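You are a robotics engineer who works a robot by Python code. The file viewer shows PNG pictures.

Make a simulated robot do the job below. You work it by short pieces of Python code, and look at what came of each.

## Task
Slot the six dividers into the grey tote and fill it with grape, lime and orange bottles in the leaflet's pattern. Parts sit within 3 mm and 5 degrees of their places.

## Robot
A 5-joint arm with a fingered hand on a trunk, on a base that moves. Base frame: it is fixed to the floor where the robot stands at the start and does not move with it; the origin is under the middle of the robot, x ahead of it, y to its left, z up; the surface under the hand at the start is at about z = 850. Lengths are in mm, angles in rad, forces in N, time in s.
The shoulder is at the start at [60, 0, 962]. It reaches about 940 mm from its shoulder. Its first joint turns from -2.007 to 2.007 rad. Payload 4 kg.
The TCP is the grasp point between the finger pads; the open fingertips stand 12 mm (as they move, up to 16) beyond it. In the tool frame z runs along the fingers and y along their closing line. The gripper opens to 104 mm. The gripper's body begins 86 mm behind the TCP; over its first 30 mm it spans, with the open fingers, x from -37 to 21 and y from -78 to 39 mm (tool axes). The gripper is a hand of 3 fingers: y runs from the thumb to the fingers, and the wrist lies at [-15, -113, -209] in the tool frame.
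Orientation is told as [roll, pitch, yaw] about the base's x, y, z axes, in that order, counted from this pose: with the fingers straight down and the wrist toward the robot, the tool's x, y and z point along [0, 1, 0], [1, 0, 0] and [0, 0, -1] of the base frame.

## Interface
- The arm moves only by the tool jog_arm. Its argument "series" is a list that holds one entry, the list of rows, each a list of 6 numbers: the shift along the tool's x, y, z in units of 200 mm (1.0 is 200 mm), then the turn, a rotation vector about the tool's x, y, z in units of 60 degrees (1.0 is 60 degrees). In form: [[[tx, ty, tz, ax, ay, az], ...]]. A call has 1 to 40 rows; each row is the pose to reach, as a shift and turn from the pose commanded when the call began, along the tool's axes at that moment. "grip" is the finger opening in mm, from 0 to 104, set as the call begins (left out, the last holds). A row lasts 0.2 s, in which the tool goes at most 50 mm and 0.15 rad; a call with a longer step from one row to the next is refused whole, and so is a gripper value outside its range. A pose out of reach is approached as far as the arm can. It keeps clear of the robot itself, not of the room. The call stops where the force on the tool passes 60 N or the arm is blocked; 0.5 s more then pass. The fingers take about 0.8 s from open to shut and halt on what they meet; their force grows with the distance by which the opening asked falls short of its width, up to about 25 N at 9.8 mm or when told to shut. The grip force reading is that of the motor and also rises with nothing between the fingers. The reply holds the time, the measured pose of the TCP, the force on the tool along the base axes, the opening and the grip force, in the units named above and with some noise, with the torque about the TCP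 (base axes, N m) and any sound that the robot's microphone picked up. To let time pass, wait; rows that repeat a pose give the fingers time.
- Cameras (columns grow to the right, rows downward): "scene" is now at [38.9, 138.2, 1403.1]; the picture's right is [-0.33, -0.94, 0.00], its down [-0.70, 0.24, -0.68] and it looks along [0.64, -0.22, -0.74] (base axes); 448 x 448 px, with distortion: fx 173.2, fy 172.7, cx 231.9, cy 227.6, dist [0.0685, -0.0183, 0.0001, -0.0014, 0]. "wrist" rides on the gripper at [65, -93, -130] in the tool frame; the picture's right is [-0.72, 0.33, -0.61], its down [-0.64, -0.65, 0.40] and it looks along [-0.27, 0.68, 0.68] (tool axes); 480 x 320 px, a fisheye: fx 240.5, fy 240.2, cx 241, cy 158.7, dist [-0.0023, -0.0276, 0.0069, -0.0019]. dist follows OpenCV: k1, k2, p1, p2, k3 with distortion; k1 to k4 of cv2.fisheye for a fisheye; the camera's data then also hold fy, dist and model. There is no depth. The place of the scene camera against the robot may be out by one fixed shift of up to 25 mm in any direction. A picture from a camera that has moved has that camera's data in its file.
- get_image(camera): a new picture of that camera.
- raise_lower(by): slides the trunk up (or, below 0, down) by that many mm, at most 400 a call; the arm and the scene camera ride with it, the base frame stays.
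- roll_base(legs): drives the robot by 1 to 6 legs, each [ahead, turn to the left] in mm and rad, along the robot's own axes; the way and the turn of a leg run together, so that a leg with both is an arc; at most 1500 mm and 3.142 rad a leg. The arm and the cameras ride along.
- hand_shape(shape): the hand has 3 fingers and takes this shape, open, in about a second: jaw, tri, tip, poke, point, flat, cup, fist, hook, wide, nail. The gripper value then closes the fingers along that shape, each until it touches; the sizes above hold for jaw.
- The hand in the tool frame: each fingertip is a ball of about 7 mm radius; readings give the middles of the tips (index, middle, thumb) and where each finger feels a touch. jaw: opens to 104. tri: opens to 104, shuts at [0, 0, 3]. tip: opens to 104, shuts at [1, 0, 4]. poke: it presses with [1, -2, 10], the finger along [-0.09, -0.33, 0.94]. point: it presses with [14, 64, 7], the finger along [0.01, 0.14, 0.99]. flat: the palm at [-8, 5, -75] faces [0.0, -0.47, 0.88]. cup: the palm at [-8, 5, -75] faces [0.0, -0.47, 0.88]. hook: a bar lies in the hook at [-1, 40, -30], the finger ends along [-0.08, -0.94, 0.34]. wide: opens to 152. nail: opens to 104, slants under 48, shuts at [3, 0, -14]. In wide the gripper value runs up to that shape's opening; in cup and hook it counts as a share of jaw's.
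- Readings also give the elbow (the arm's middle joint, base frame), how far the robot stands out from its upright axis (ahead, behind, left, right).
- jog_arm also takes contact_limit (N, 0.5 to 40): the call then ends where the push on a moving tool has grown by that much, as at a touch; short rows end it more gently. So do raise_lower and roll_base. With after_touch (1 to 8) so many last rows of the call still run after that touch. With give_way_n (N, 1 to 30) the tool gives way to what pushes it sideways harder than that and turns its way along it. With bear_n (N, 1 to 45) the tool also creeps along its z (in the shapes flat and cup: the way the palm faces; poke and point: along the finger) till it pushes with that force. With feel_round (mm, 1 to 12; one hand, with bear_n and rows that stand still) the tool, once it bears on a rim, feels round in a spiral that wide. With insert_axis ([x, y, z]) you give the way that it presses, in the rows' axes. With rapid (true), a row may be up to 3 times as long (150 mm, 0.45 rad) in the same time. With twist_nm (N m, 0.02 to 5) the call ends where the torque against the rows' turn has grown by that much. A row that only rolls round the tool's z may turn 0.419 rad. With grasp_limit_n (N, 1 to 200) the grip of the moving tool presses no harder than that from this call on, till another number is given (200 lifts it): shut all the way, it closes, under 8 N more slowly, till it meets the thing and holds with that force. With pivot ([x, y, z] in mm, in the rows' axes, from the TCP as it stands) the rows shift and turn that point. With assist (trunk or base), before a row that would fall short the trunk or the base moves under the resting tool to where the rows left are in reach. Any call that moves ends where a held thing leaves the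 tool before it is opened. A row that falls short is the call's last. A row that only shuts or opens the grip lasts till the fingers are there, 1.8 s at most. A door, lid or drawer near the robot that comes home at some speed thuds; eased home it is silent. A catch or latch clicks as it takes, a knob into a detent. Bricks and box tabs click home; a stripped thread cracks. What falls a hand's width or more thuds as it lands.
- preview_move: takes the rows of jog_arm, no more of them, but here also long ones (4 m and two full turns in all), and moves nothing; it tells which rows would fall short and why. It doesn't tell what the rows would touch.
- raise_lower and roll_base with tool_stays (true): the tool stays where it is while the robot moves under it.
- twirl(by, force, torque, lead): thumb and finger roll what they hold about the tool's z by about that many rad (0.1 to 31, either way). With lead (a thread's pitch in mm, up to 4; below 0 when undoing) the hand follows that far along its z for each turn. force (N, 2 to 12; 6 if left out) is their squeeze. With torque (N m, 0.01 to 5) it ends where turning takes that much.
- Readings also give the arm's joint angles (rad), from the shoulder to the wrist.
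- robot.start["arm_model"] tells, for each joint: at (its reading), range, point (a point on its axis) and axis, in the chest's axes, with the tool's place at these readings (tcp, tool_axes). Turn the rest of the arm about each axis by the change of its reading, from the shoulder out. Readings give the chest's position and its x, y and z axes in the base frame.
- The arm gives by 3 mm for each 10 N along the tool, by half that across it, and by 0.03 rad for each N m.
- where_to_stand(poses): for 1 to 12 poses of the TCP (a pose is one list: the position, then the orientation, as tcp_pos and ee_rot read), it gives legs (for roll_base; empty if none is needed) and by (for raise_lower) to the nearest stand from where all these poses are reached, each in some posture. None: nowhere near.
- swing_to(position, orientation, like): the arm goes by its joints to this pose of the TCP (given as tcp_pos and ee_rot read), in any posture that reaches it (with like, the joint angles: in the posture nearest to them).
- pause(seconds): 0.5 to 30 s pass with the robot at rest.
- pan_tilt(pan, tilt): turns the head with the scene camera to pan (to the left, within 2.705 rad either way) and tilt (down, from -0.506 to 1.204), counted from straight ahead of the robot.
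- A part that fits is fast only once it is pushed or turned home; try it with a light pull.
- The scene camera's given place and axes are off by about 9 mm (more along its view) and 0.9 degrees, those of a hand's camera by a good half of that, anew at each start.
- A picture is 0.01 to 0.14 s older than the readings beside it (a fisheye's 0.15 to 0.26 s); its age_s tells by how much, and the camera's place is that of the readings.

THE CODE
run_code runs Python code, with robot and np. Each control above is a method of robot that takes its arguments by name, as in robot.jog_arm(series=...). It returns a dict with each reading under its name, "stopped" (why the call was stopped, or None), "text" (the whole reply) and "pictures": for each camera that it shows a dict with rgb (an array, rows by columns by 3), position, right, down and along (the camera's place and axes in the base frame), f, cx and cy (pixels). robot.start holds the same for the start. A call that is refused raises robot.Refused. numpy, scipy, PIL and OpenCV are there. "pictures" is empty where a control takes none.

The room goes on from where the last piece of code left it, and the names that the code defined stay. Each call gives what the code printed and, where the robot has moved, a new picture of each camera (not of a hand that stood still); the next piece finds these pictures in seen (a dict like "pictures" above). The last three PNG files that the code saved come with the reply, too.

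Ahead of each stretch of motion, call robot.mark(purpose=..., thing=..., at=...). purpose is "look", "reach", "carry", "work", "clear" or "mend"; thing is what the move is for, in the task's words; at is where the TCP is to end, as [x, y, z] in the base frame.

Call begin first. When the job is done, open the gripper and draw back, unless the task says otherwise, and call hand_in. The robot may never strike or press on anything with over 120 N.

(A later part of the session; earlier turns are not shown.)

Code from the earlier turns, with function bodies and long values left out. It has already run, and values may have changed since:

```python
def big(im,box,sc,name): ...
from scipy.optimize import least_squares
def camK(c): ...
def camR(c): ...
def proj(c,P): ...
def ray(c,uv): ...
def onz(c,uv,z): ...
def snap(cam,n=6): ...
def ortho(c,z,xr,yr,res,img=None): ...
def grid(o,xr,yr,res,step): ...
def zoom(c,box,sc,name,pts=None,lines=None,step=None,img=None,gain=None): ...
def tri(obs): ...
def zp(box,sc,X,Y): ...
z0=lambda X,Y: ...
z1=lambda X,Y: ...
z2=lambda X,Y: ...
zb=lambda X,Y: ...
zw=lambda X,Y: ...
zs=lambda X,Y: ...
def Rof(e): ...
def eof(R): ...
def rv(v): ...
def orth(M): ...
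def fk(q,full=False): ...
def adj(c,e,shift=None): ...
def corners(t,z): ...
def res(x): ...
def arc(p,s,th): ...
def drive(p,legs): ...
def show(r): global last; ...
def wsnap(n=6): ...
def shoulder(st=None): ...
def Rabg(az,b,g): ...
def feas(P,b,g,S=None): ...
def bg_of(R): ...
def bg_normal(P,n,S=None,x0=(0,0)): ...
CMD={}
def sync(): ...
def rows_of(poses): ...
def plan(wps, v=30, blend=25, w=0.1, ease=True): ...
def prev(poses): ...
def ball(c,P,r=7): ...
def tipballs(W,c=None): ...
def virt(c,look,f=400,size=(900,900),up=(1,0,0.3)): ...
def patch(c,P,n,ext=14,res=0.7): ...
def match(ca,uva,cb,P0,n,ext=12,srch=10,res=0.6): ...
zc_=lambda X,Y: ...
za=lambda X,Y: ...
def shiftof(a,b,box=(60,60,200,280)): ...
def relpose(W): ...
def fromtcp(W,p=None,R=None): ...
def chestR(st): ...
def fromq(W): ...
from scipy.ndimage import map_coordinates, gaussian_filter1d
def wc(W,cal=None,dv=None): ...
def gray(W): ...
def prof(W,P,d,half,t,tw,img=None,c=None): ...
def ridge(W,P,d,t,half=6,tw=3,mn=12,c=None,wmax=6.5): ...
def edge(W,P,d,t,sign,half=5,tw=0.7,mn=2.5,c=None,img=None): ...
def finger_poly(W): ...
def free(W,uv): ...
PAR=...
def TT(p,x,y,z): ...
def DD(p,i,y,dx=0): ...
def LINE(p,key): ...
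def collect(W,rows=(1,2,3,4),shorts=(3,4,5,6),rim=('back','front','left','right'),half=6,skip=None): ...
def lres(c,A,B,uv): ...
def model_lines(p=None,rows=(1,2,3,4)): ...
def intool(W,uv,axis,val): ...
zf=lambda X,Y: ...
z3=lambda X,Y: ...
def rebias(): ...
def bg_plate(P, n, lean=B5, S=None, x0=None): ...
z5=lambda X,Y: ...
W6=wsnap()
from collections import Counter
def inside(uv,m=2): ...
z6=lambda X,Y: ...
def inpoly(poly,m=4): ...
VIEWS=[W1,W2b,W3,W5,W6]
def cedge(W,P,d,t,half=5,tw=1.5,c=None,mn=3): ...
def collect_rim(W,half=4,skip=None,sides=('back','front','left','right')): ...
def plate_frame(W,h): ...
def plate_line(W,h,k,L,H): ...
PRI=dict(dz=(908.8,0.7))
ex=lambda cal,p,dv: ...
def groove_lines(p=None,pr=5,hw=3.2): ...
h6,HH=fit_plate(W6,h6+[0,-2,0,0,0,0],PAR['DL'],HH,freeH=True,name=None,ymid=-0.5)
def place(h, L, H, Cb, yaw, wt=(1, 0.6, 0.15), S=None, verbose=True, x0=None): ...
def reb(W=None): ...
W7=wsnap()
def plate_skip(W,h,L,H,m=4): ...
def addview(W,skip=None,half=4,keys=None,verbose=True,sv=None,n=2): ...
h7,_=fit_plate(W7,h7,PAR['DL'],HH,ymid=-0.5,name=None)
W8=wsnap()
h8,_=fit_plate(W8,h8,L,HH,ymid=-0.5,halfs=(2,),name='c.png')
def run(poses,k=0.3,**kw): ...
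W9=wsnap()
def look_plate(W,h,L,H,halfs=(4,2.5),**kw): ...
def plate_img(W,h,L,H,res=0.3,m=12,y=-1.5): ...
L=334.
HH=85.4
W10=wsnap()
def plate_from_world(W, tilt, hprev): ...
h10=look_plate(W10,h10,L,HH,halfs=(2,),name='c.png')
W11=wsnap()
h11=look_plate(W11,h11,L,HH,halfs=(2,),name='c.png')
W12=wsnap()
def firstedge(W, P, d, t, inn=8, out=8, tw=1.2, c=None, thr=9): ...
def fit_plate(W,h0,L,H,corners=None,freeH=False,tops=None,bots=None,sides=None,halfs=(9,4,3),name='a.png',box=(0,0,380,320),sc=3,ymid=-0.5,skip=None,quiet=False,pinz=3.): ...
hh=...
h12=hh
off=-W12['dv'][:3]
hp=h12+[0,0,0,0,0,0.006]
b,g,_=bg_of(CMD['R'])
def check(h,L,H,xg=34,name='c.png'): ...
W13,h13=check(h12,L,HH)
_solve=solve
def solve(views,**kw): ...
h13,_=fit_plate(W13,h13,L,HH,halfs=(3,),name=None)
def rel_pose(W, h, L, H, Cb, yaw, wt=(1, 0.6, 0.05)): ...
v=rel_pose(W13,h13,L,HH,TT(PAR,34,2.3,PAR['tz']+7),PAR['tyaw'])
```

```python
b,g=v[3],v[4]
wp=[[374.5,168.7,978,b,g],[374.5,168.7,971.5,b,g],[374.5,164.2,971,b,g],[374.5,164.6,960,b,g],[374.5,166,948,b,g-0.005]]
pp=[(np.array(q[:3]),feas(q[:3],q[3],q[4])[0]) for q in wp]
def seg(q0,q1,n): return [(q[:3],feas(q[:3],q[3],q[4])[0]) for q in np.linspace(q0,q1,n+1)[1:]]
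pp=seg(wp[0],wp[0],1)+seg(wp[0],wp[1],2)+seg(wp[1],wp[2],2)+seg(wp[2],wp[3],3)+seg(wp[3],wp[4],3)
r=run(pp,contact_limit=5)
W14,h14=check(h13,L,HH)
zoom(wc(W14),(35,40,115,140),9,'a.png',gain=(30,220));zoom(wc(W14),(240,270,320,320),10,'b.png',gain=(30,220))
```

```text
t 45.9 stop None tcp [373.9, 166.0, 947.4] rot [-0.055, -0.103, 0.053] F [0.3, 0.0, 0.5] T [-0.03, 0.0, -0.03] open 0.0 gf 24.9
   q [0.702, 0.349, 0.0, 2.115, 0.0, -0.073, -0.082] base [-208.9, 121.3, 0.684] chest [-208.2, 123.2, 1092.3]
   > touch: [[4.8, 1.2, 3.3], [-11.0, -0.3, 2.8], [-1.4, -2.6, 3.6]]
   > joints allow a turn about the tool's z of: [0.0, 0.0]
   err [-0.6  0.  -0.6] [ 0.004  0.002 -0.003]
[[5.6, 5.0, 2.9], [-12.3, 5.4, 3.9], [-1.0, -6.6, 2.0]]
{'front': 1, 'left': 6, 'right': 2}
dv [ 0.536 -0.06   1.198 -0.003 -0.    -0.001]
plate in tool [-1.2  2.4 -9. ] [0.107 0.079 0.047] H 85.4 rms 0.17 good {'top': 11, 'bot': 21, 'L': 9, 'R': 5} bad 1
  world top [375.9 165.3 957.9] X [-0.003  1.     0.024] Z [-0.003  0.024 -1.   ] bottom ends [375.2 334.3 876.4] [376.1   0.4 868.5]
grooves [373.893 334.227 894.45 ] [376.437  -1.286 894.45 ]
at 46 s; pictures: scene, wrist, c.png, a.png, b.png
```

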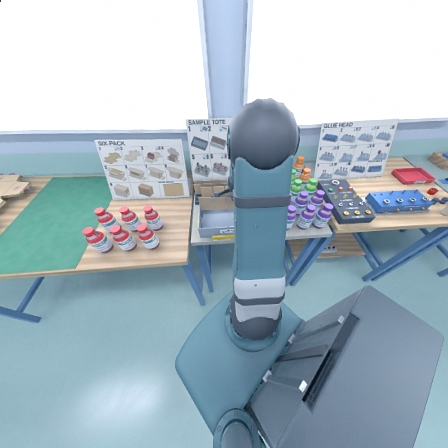

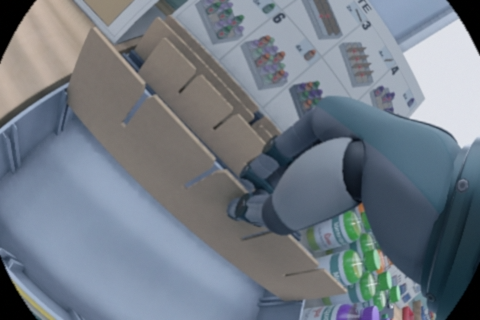

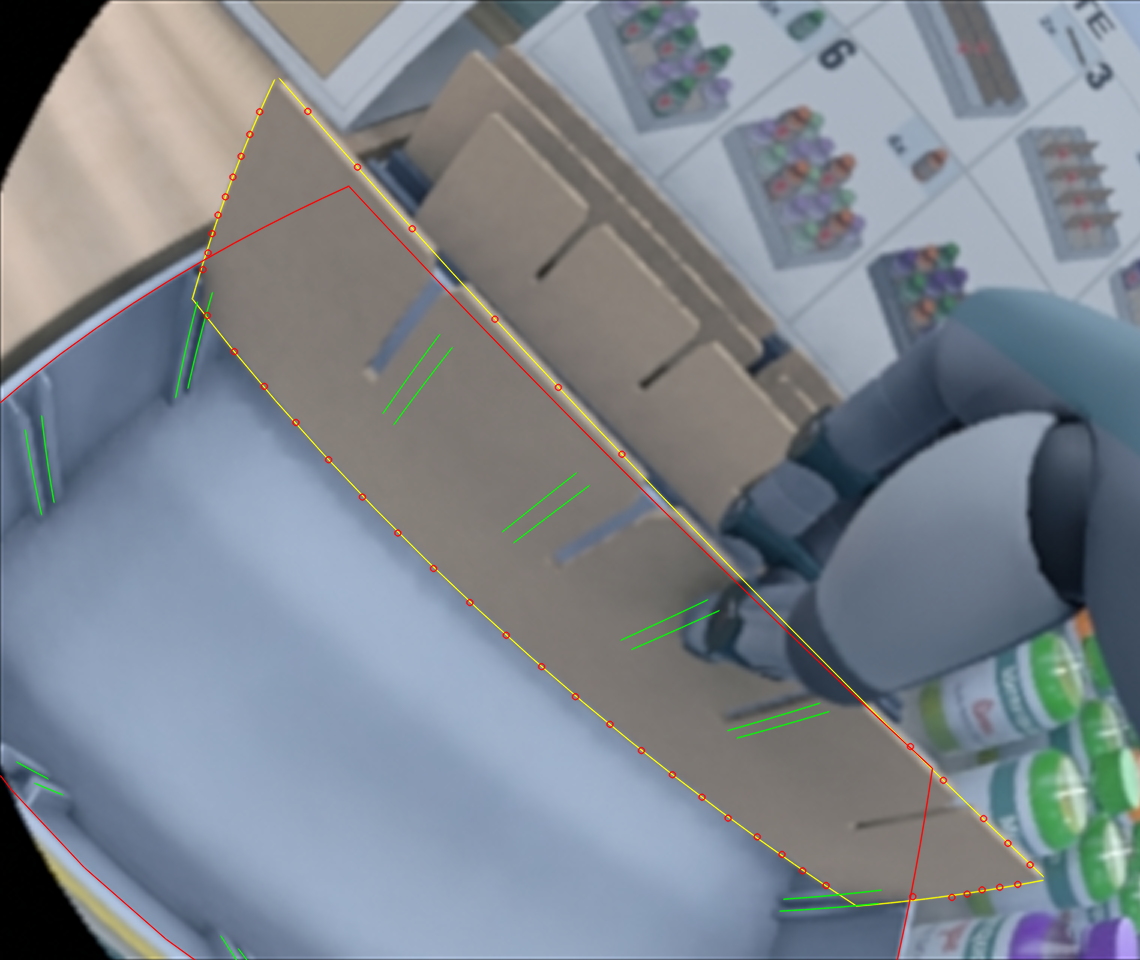

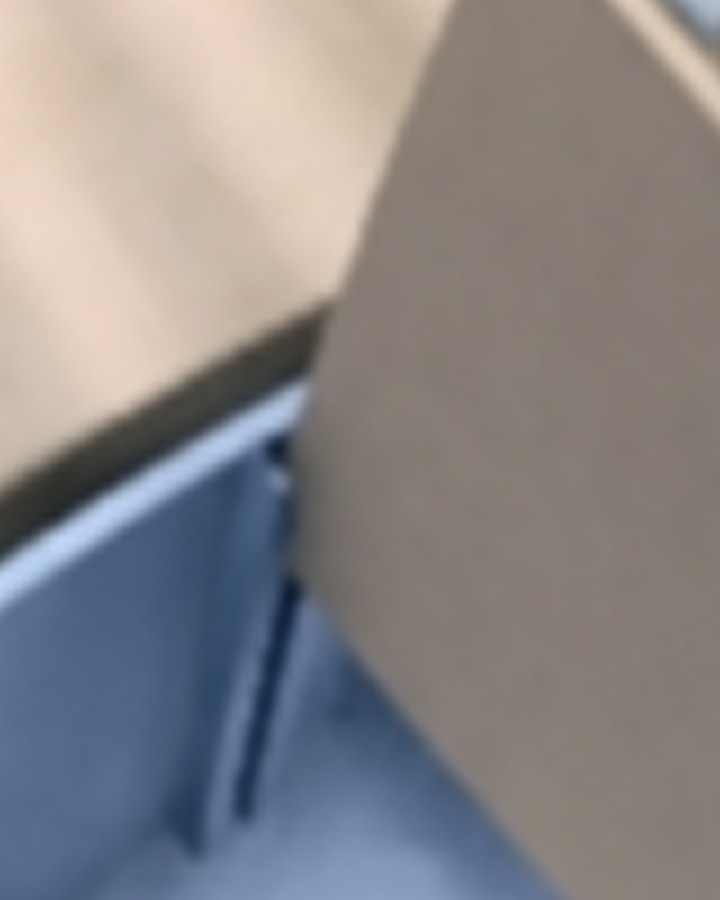

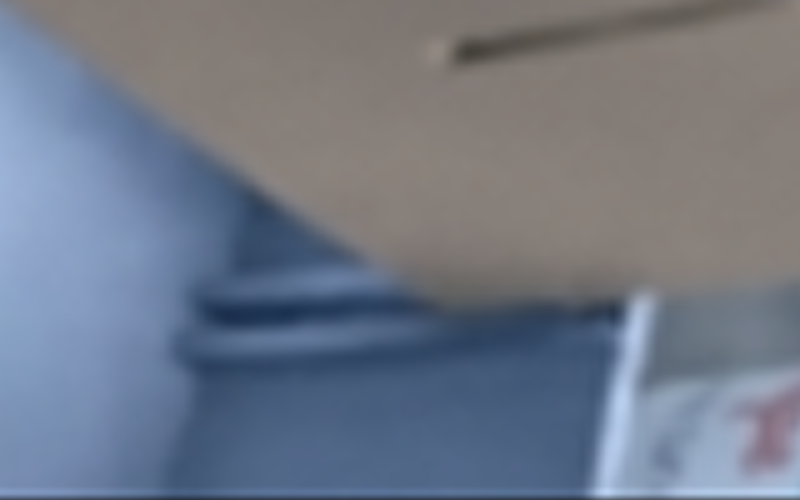

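```python
r=run(plan([[374.6,167.2,920,b,-0.105,5],[374.6,167.3,906,b,-0.108,5],[374.6,167.3,893,b,-0.108,2.5]],blend=2,ease=False),contact_limit=4)
W15,h15=check(h14,L,HH)
```

```text
t 49.0 stop stopped in row 13: the force on the tool changed by as much as was asked; the commanded pose now lies on the row's line, as far along as the tool got tcp [373.7, 165.9, 902.6] rot [-0.074, -0.105, 0.076] F [-0.6, 0.9, 1.7] T [-0.03, 0.0, 0.01] open 0.0 gf 24.6
   q [0.698, 0.457, 0.0, 2.124, 0.0, -0.194, -0.11] base [-208.9, 121.3, 0.684] chest [-208.3, 123.2, 1092.3]
   > touch: [[6.5, 1.3, 3.3], [-11.1, 0.4, 3.5], [-0.9, -2.5, 2.7]]
   > joints allow a turn about the tool's z of: [0.0, 0.0]
   > stopped in row 13: the force on the tool changed by as much as was asked; the commanded pose now lies on the row's line, as far along as the tool got
   err [-0.9 -1.4  0. ] [ 0.    -0.002 -0.001]
[[7.2, 5.7, 4.3], [-12.3, 3.8, 2.9], [-1.0, -6.6, 2.0]]
{'back': 8, 'left': 9, 'right': 5}
dv [ 0.477 -0.046 -1.268 -0.001 -0.     0.002]
plate in tool [-7.9  3.3 -6.2] [0.126 0.076 0.061] H 85.4 rms 0.13 good {'top': 11, 'bot': 17, 'L': 3, 'R': 2} bad 1
  world top [377.4 158.7 908.4] X [-0.012  1.     0.004] Z [-0.019  0.004 -1.   ] bottom ends [373.7 326.  823.7] [377.8  -8.  822.4]
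grooves [373.662 333.295 894.64 ] [376.27  -2.2  894.64]
at 49 s; pictures: scene, wrist, c.png
```

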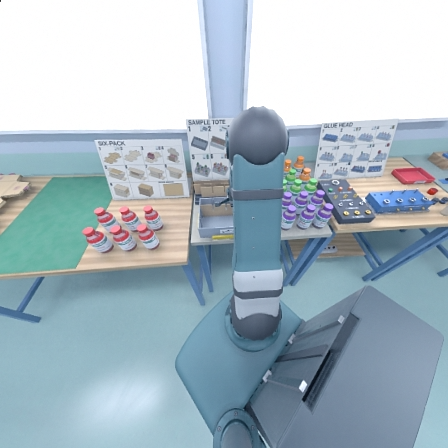

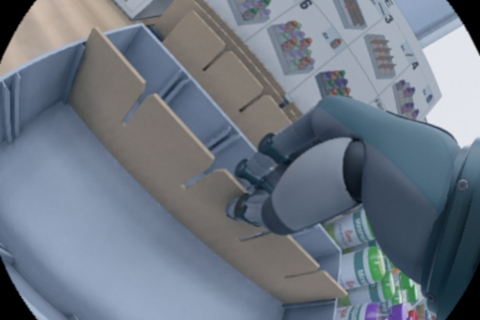

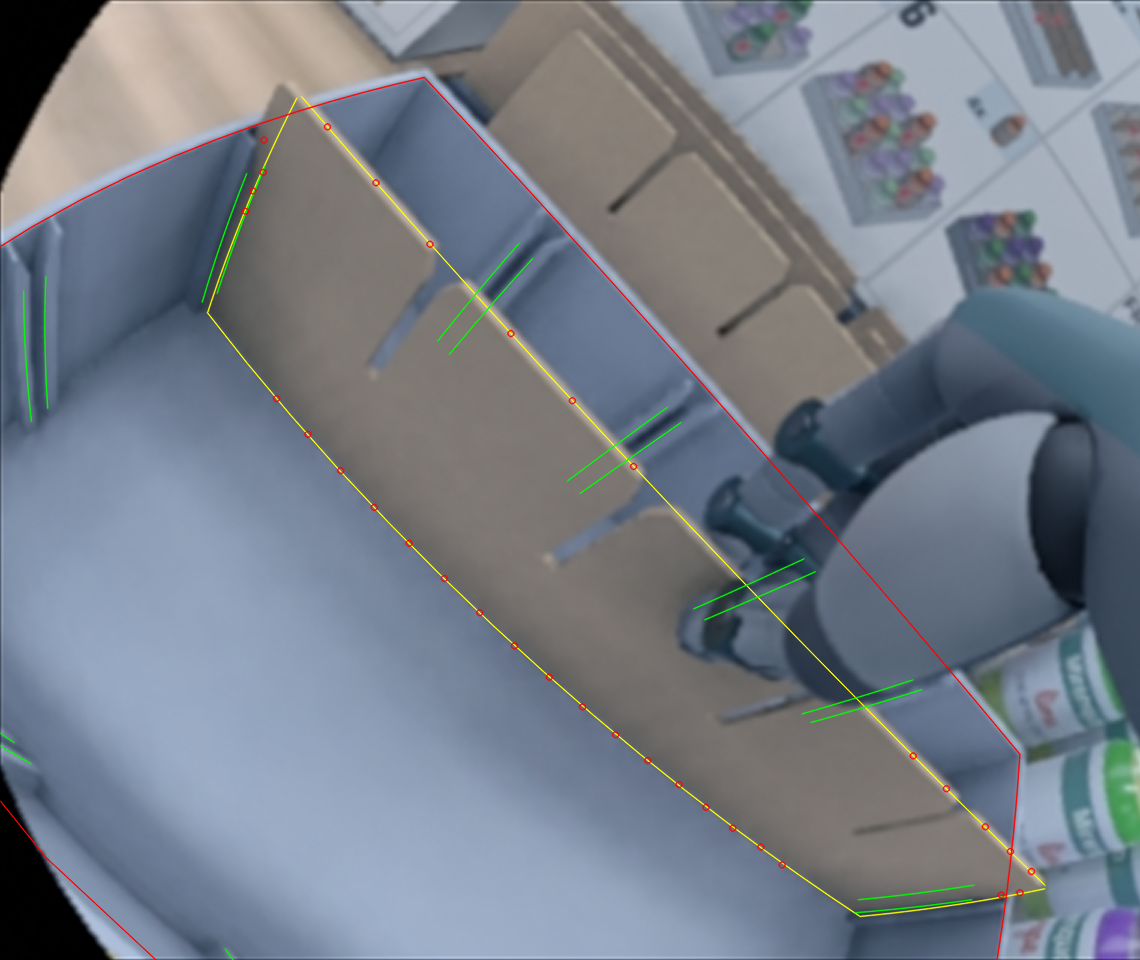

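```python
h15,_=fit_plate(W15,h14,L,HH,halfs=(3,),sides=[4,7,10,13],name=None)
robot.mark(purpose="clear",thing="first long divider",at=[375,167,935])
P=CMD['P'].copy();b,g,_=bg_of(CMD['R'])
r=run(seg([*P,b,g],[*P,b,g],2)+plan([[P[0],P[1],922,b,g,8]],ease=False),grip=13,k=0)
robot.mark(purpose="reach",thing="second long divider",at=[516,167,902])
r=run(plan([[P[0]+5,P[1],945,b,g],[505,167,945,-0.12,-0.055],[515,167,930,-0.12,-0.055]],v=25,blend=15))
W16=wsnap()
def rackfit(W,rows,shorts=(3,4,5,6),half=6):
    c=wc(W);ob=collect(W,rows=rows,shorts=shorts,rim=(),half=half)
    for i in rows:
        Q=np.array([onz(c,o[2],PAR['dz'])[0] for o in ob if o[1]==('top',i)])
        if len(Q):print('row',i,[(round(q[1]),round(q[0],1)) for q in Q])
    for o in ob:
        if o[1][0]=='end':print(o[1],onz(c,o[2],PAR['dz'])[0][:2].round(1),end='; ')
    print();return ob
ob=rackfit(W16,(2,3,4))
zoom(wc(W16),(0,0,380,320),3,'c.png',pts=[o[2] for o in ob],lines=model_lines(rows=(2,3,4)))
```

```text
plate in tool [-2.   1.1 -9.6] [0.111 0.073 0.065] H 85.4 rms 0.07 good {'top': 11, 'bot': 17, 'L': 4} bad 0
  world top [374.3 164.6 911.2] X [-0.009  1.     0.001] Z [-0.003  0.001 -1.   ] bottom ends [372.5 331.7 826. ] [375.6  -2.3 825.6]
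t 51.1 stop None tcp [374.5, 166.8, 921.2] rot [-0.074, -0.105, 0.078] F [-0.6, 0.1, 0.3] T [0.0, 0.02, 0.0] open 13.9 gf 0.0
   q [0.696, 0.412, 0.0, 2.121, 0.0, -0.147, -0.11] base [-208.9, 121.3, 0.684] chest [-208.1, 123.1, 1092.3]
   > joints allow a turn about the tool's z of: [0.0, 0.0]
   err [ 0.2 -0.1 -0.8] [ 0.    -0.001  0.002]
t 53.2 stop None tcp [516.5, 167.7, 929.6] rot [-0.037, -0.116, 0.033] F [-0.5, 0.5, 0.3] T [-0.02, 0.01, -0.02] open 13.9 gf 0.0
   q [0.696, 0.703, 0.0, 1.576, 0.0, 0.099, -0.052] base [-208.9, 121.3, 0.684] chest [-208.2, 123.1, 1092.3]
   > joints allow a turn about the tool's z of: [0.0, 0.0]
   err [ 1.5  0.7 -0.4] [ 0.001  0.003 -0.   ]
row 2 [(18, np.float64(519.9)), (48, np.float64(520.2)), (85, np.float64(520.5)), (182, np.float64(521.3)), (219, np.float64(521.5))]
row 3 [(188, np.float64(547.7)), (223, np.float64(548.0)), (256, np.float64(548.3)), (290, np.float64(548.5)), (323, np.float64(548.8)), (358, np.float64(549.1)), (-23, np.float64(546.0)), (12, np.float64(546.0)), (45, np.float64(546.6))]
row 4 [(188, np.float64(578.1)), (223, np.float64(578.6)), (256, np.float64(578.7)), (290, np.float64(579.1)), (323, np.float64(579.5)), (358, np.float64(579.8)), (13, np.float64(576.1))]
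('end', 2, -1) [520.    0.6]; ('end', 3, 1) [549.1 372.6]; ('end', 5, -1) [545.7 -37.7]; ('end', 4, 1) [579.8 372.5];
at 53 s; pictures: scene, wrist, c.png
```

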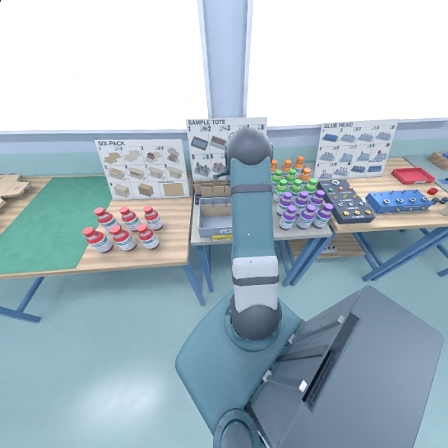

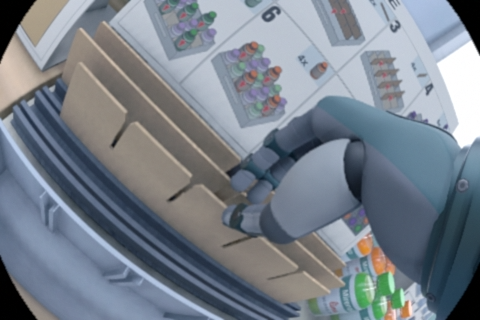

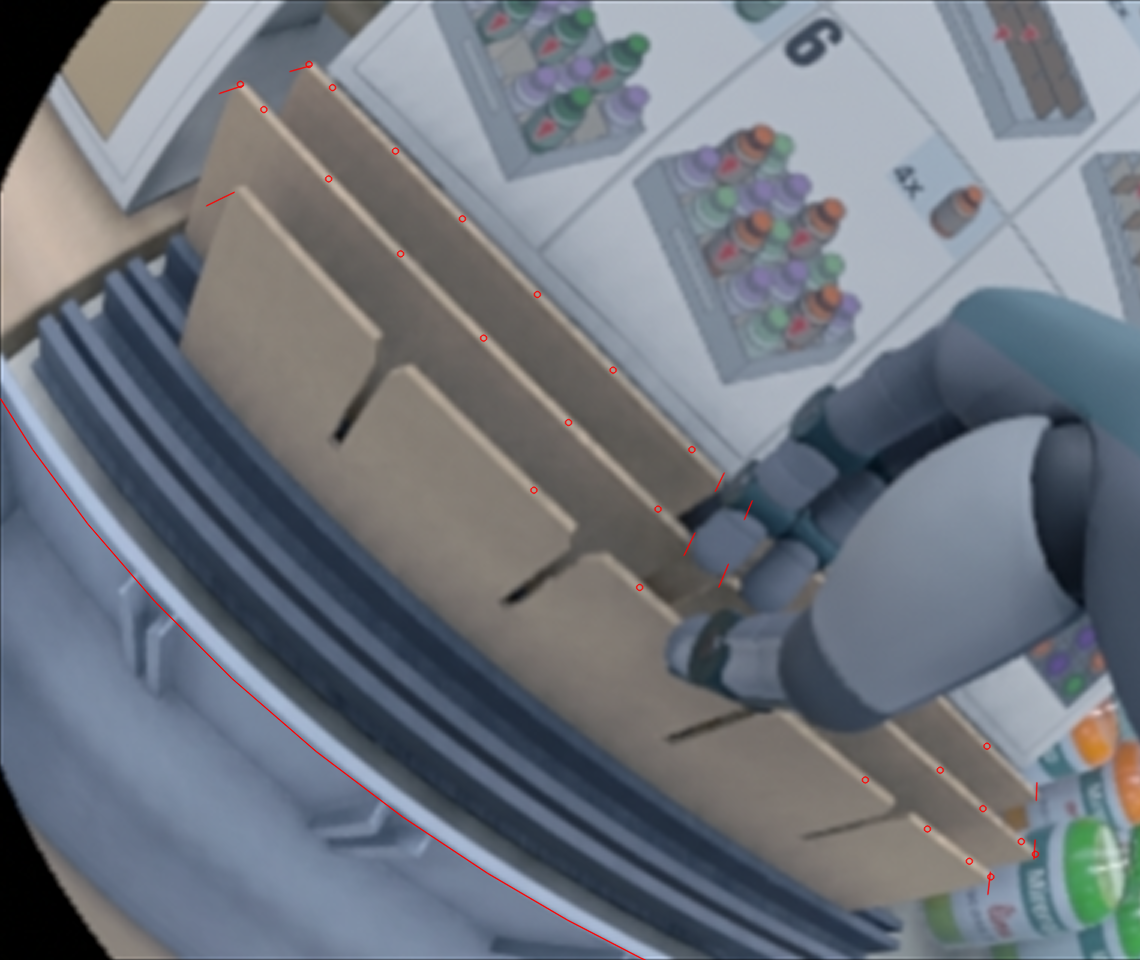

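```python
e=np.array(last['tcp_pos'])-CMD['P'];print(e)
b,g=-0.12,-0.06
r=run(plan([[517.8,167,920,b,g,6],[517.8,167,909,b,g,5],[514,167,905,b,g,3],[514,167,902,b,g,3]],blend=2,ease=False),grip=13,contact_limit=6)
print(r['fingertips'])
if not r['stopped']:
    r=run(seg([*CMD['P'],b,g],[515.3,167,902,b,g],3),grip=0);print(r['fingertips'])
```

```text
[ 1.05  0.49 -0.28]
t 55.4 stop stopped in row 7: the force on the tool changed by as much as was asked; the commanded pose now lies on the row's line, as far along as the tool got tcp [514.3, 167.1, 907.7] rot [-0.042, -0.126, 0.039] F [0.2, 1.1, 2.7] T [-0.07, -0.11, 0.02] open 13.5 gf 0.1
   q [0.698, 0.74, 0.0, 1.588, 0.0, 0.044, -0.059] base [-208.9, 121.3, 0.684] chest [-208.5, 123.2, 1092.3]
   > touch: [-, [-13.8, 27.9, 1.3], -]
   > joints allow a turn about the tool's z of: [0.0, 0.0]
   > stopped in row 7: the force on the tool changed by as much as was asked; the commanded pose now lies on the row's line, as far along as the tool got
   err [-1.3  0.1  1. ] [ 0.    -0.007  0.001]
[[5.8, 13.3, 4.9], [-10.5, 12.4, 4.6], [0.2, -14.6, 2.9]]
at 55 s; pictures: scene, wrist
```

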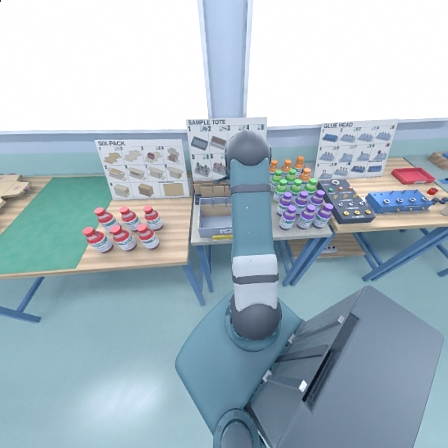

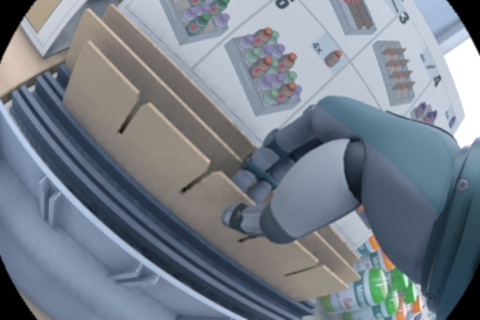

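```python
r=run(seg([*CMD['P'],b,g],[511.5,167,906,b,g],2)+seg([511.5,167,906,b,g],[511.3,167,902,b,g],2),contact_limit=7,k=0)
print(r['fingertips'])
if r['tcp_pos'][2]<905:
    r=run(seg([*CMD['P'],b,g],[513,167,CMD['P'][2]+0.3,b,g],3),grip=0,k=0);print(r['fingertips'])
```

```text
t 56.6 stop None tcp [511.0, 166.6, 906.4] rot [-0.041, -0.133, 0.039] F [-0.2, 0.9, 8.0] T [-0.11, -0.26, 0.0] open 14.6 gf 0.0
   q [0.698, 0.731, 0.0, 1.614, 0.0, 0.017, -0.061] base [-208.9, 121.3, 0.684] chest [-210.6, 122.9, 1092.5]
   > touch: [-, [-12.0, 30.1, 1.8], -]
   > joints allow a turn about the tool's z of: [0.0, 0.0]
   err [-0.3 -0.4  4.4] [ 0.001 -0.014  0.002]
[[5.8, 13.3, 4.9], [-11.3, 13.8, 4.0], [0.2, -14.6, 2.9]]
at 57 s; pictures: scene, wrist
```

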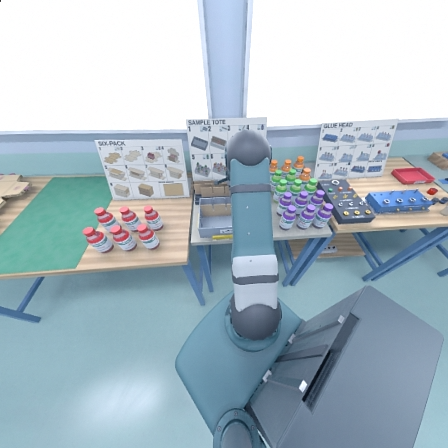

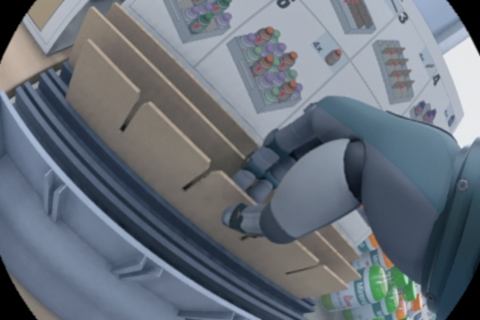

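```python
r=run(seg([*CMD['P'],b,g],[512.8,167,902.5,b,g],3),grip=0,k=0);print(r['fingertips'])
W17=wsnap()
zoom(wc(W17),(160,110,320,270),6,'a.png')
```

```text
t 58.2 stop None tcp [512.1, 167.9, 902.5] rot [-0.042, -0.121, 0.036] F [0.7, -0.3, 0.4] T [-0.01, 0.0, 0.02] open 0.6 gf 24.6
   q [0.696, 0.74, 0.0, 1.602, 0.0, 0.031, -0.058] base [-208.9, 121.3, 0.684] chest [-209.0, 121.9, 1092.2]
   > touch: [[4.5, 3.3, 3.1], [-9.9, 1.5, 2.6], [-0.6, -0.9, 2.5]]
   > joints allow a turn about the tool's z of: [0.0, 0.0]
   err [-0.7  0.9  0. ] [-0.    -0.002 -0.002]
[[5.0, 5.4, 3.3], [-9.5, 6.6, 2.5], [-0.3, -6.2, 2.1]]
at 58 s; pictures: scene, wrist, a.png
```

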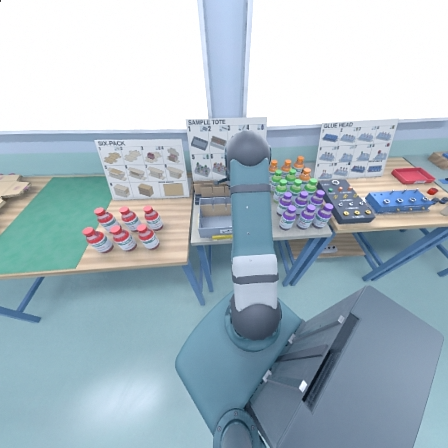

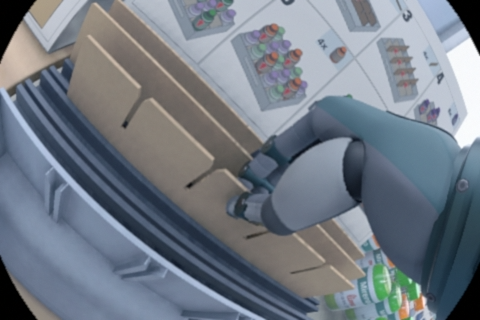

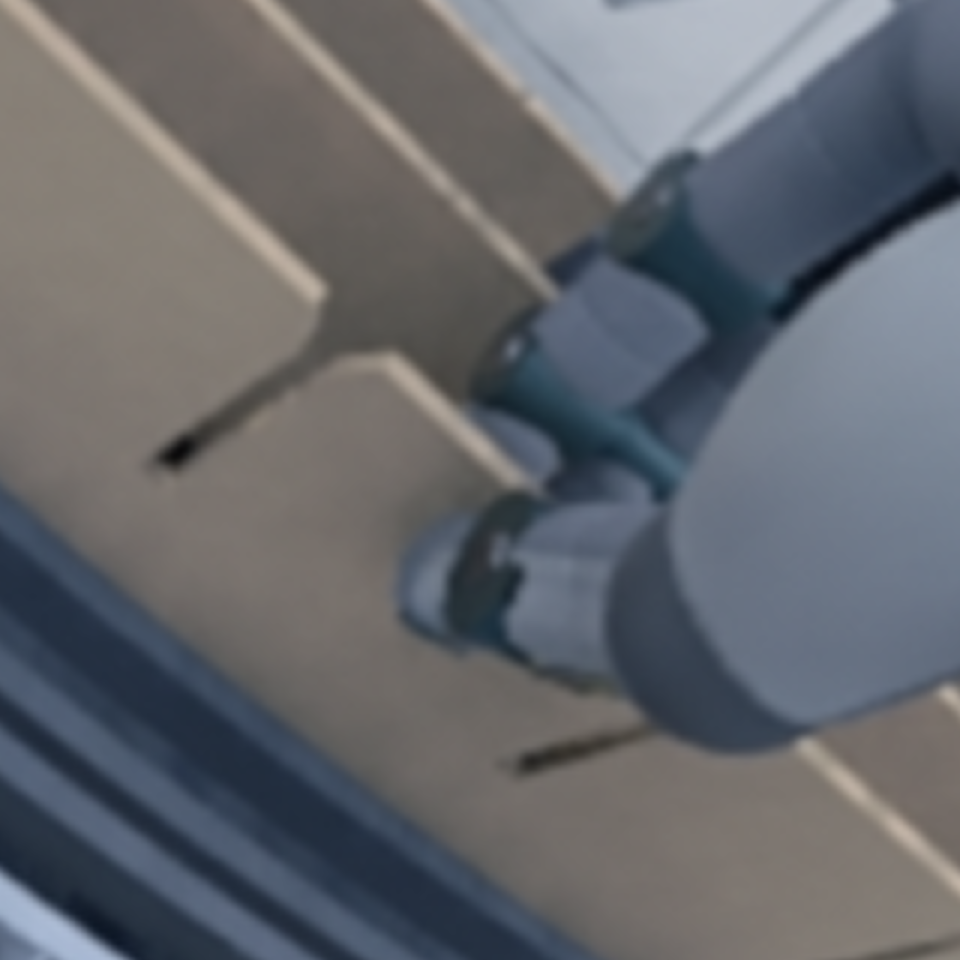

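```python
robot.mark(purpose="carry",thing="second long divider",at=[307,167,902])
x0,y0=CMD['P'][:2]
r=run(plan([[x0,y0,930,b,g,10],[x0,y0,1016,b,g,22],[330,167,1016,b,-0.095,28],[307,167.5,992,b,-0.095,14]],blend=22))
W18,h18=check(h7+[0,0,0,-0.02,0.02,-0.01],L,HH,xg=-34)
```

```text
t 62.0 stop None tcp [305.5, 167.3, 991.0] rot [-0.069, -0.123, 0.067] F [-0.3, 0.9, -0.1] T [0.03, 0.03, -0.01] open 0.2 gf 25.1
   q [0.7, 0.089, 0.0, 2.327, 0.0, -0.045, -0.096] base [-208.9, 121.3, 0.684] chest [-209.0, 121.9, 1092.2]
   > touch: [[4.9, 2.1, 3.1], [-8.9, -0.1, 2.1], [0.3, -1.2, 1.9]]
   > joints allow a turn about the tool's z of: [0.0, 0.0]
   err [-1.5 -0.2 -1. ] [-0.002 -0.006 -0.001]
[[5.0, 5.4, 3.3], [-9.5, 6.6, 2.5], [-0.3, -6.2, 2.1]]
{'back': 8, 'front': 9, 'left': 6, 'right': 2}
dv [ 0.644  0.1    1.345 -0.001 -0.002  0.001]
plate in tool [ -2.3   2.9 -10.3] [0.108 0.034 0.033] H 85.4 rms 0.08 good {'top': 10, 'bot': 22, 'L': 10, 'R': 8} bad 1
  world top [ 307.8  165.9 1003.1] X [-0.029  0.999 -0.033] Z [ 0.02  -0.032 -0.999] bottom ends [304.7 330.  912.3] [314.4  -3.7 923.2]
grooves [305.748 332.658 894.464] [308.397  -2.916 894.464]
at 62 s; pictures: scene, wrist, c.png
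```

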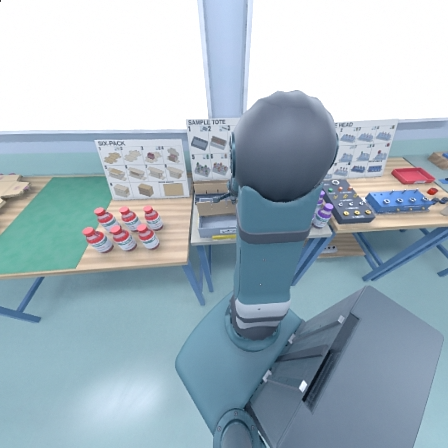

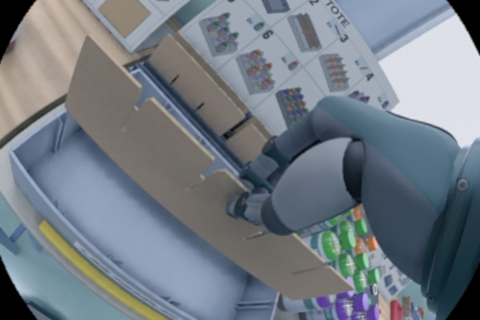

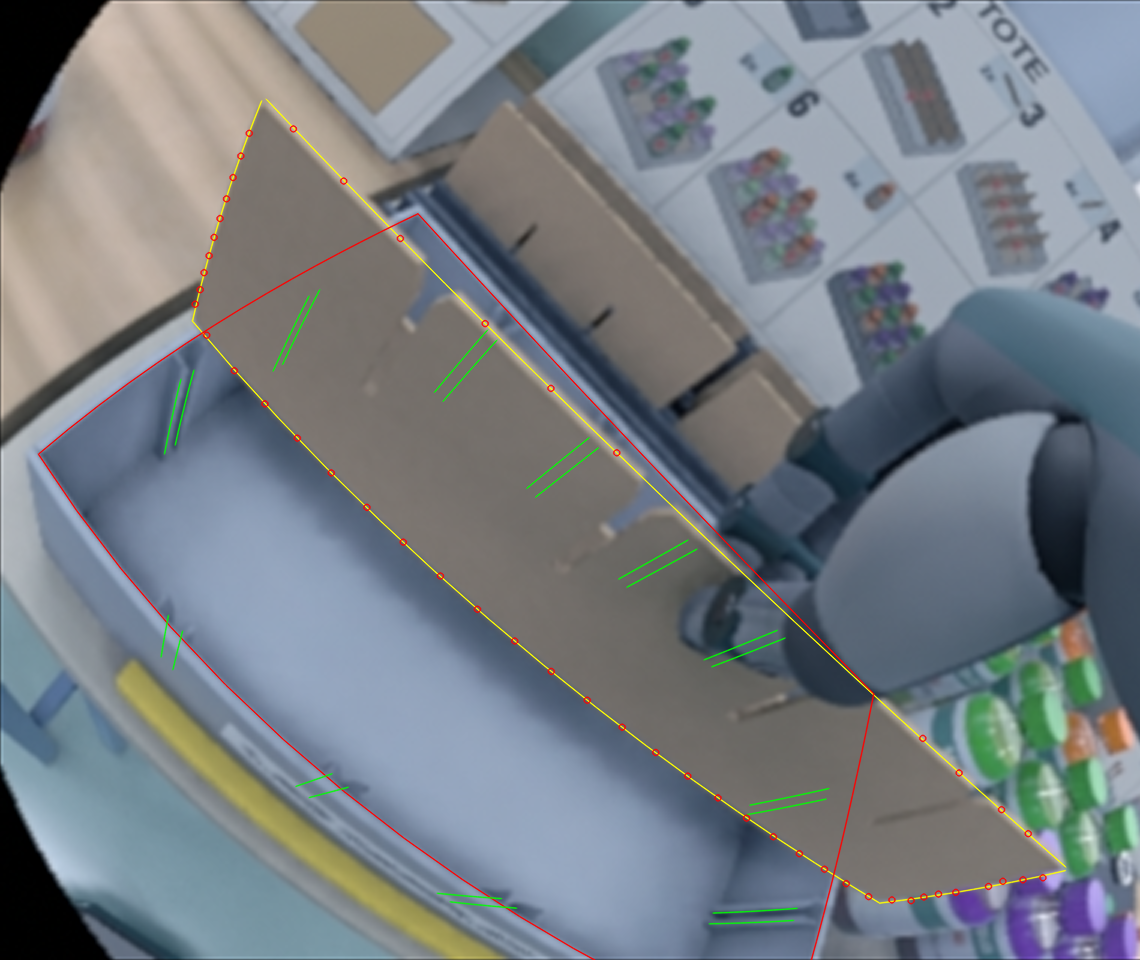

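```python
def corner_move(W,h,L,H,sg,target,db=0,dg=0):
    # command that brings the bottom corner (sg=+1: plate's +X end) to target with the given wrist changes
    dv=W['dv'];Pt=W['tcp']+dv[:3];O,Q=plate_frame(W,h);b,g,_=bg_of(CMD['R']);Rc=feas(CMD['P'],b,g)[0];K=O+Q@[sg*L/2,0,H];P=CMD['P'].copy()
    for i in range(6):
        D=feas(P,b+db,g+dg)[0]@Rc.T;P=P+np.array(target)-(Pt+(P-CMD['P'])+D@(K-Pt))
    Q2=D@Q;print('cmd',P.round(1),'X',Q2[:,0].round(3),'Z',Q2[:,2].round(3),'other corner',(np.array(target)-sg*L*Q2[:,0]).round(1))
    return np.r_[P,b+db,g+dg]
v=corner_move(W18,h18,L,HH,1,TT(PAR,-35.5,PAR['TL']/2-3.2,PAR['tz']-4),db=0.018)
r=run(plan([[*v[:2],v[2]+9,v[3],v[4],6],[*v,4]],blend=2,ease=False))
W19,h19=check(h18,L,HH,xg=-34)
zoom(wc(W19),(35,60,115,140),10,'a.png',gain=(30,220));zoom(wc(W19),(240,270,320,320),10,'b.png',gain=(30,220))
```

```text
cmd [307.4 166.9 969.8] X [-0.028  0.999 -0.032] Z [ 0.002 -0.032 -0.999] other corner [313.8  -4.2 901.2]
t 63.2 stop None tcp [307.6, 166.1, 971.5] rot [-0.066, -0.1, 0.066] F [0.9, -0.5, 3.3] T [0.03, 0.01, -0.01] open 0.2 gf 25.0
   q [0.7, 0.145, 0.0, 2.323, 0.0, -0.075, -0.096] base [-208.9, 121.3, 0.684] chest [-209.0, 122.0, 1092.3]
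   > touch: [[4.7, 1.1, 3.0], [-10.0, 1.2, 2.7], [0.0, -0.1, 2.2]]
   > joints allow a turn about the tool's z of: [0.0, 0.0]
   err [ 0.2 -0.8  1.7] [-0.     0.001 -0.001]
[[5.0, 5.4, 3.3], [-9.5, 6.6, 2.5], [-0.3, -6.2, 2.1]]
{'back': 8, 'front': 10, 'left': 8, 'right': 1}
dv [-1.654 -0.056  0.761 -0.     0.001  0.001]
plate in tool [-3.6  3.2 -9.6] [0.109 0.053 0.024] H 85.4 rms 0.13 good {'top': 11, 'bot': 22, 'L': 9, 'R': 7} bad 4
  world top [308.4 163.2 982.3] X [-0.039  0.999 -0.012] Z [-0.008 -0.013 -1.   ] bottom ends [301.2 329.  894.9] [314.3  -4.7 899. ]
grooves [305.952 331.347 894.464] [308.681  -3.377 894.464]
at 63 s; pictures: scene, wrist, c.png, a.png, b.png
```

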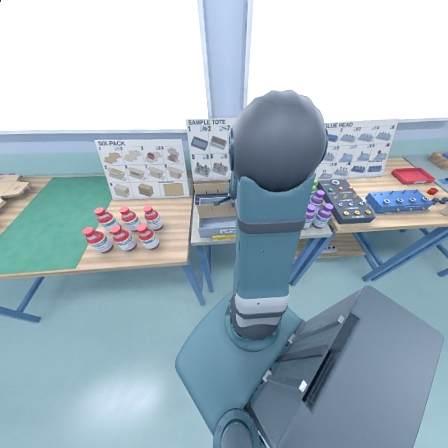

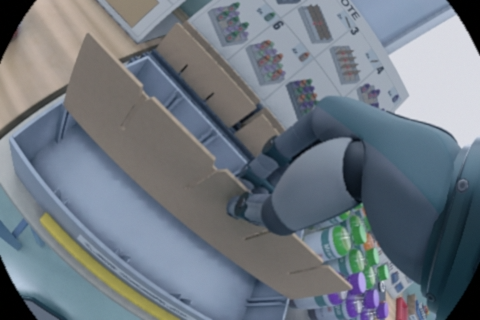

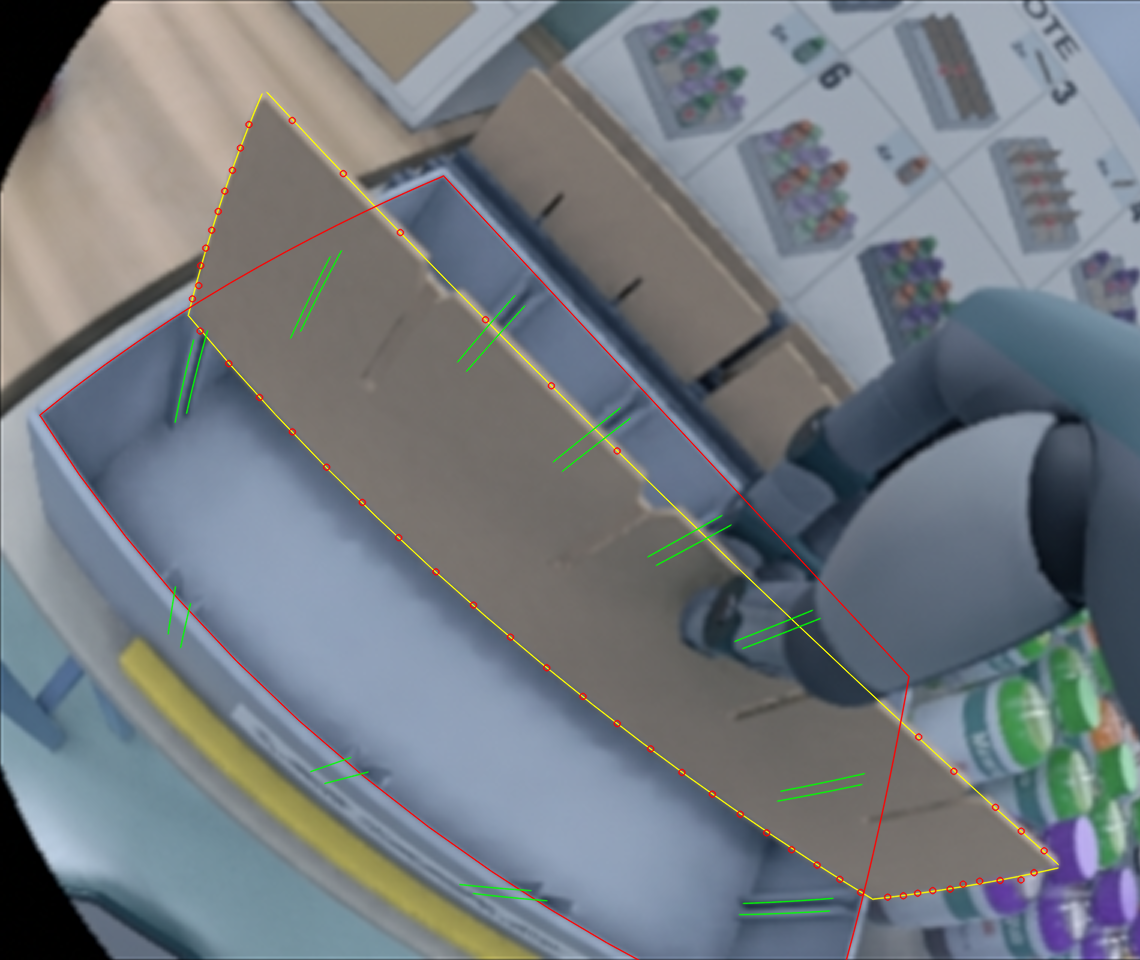

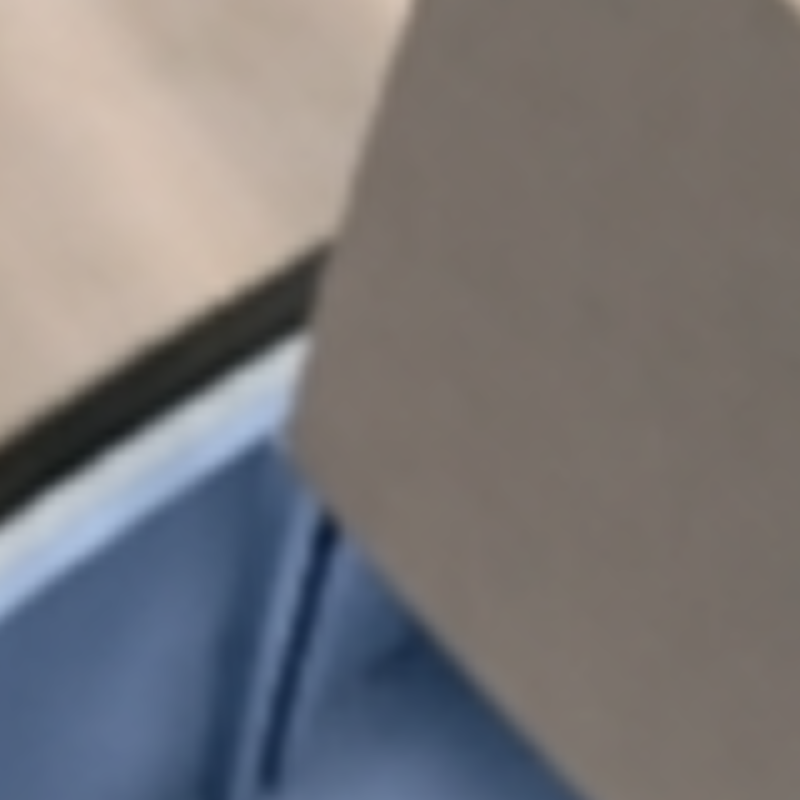

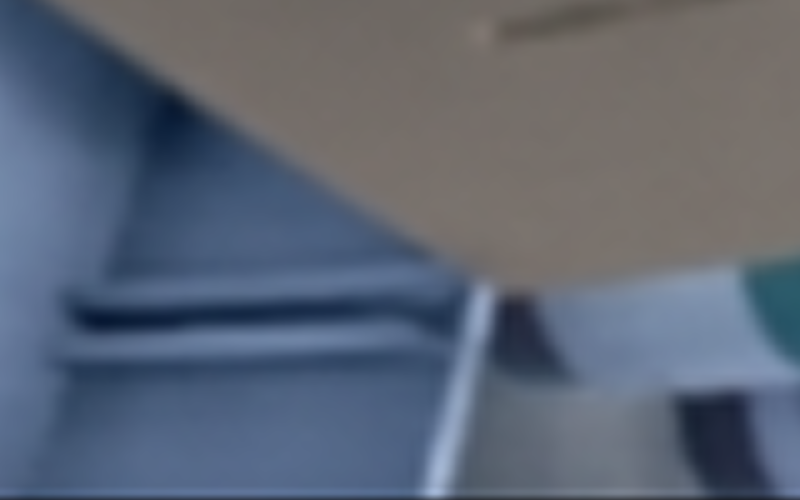

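```python
v=corner_move(W19,h19,L,HH,1,TT(PAR,-33.7,PAR['TL']/2+3,PAR['tz']+9.5),db=-0.008,dg=0.048)
v[2]+=1.5
b,g,_=bg_of(CMD['R'])
r=run(seg([*CMD['P'],b,g],[*CMD['P'][:2],CMD['P'][2]+6,b,g+0.01],1)+seg([*CMD['P'][:2],CMD['P'][2]+6,b,g+0.01],v,2))
W20,h20=check(h19,L,HH,xg=-34)
zoom(wc(W20),(35,60,115,140),10,'a.png',gain=(30,220));zoom(wc(W20),(240,270,320,320),10,'b.png',gain=(30,220))
```

```text
cmd [306.4 169.7 973.5] X [-0.006  1.     0.02 ] Z [ 0.001  0.02  -1.   ] other corner [308.4   0.4 897.1]
t 64.1 stop None tcp [305.4, 170.0, 974.2] rot [-0.034, -0.111, 0.029] F [0.2, 0.2, -0.1] T [-0.01, 0.0, 0.01] open 0.2 gf 25.1
   q [0.698, 0.131, 0.0, 2.334, 0.0, -0.079, -0.049] base [-208.9, 121.3, 0.684] chest [-209.0, 122.0, 1092.2]
   > touch: [[5.0, 2.0, 3.6], [-10.1, 1.3, 3.0], [-0.1, -1.4, 2.0]]
   > joints allow a turn about the tool's z of: [0.0, 0.0]
   err [-1.   0.3 -0.8] [-0.001  0.    -0.002]
[[5.0, 5.4, 3.3], [-9.5, 6.6, 2.5], [-0.3, -6.2, 2.1]]
{'back': 8, 'front': 9, 'left': 7, 'right': 2}
dv [ 0.021 -1.232 -0.371 -0.007  0.     0.006]
plate in tool [-4.2  3.2 -9.8] [0.111 0.037 0.023] H 85.4 rms 0.1 good {'top': 11, 'bot': 22, 'L': 9, 'R': 10} bad 1
  world top [307.6 165.1 984. ] X [-0.01   1.    -0.003] Z [ 0.    -0.003 -1.   ] bottom ends [305.9 331.8 898.1] [309.4  -2.2 899.2]
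grooves [306.28  330.87  894.665] [307.98   -3.796 894.665]
at 64 s; pictures: scene, wrist, c.png, a.png, b.png
```

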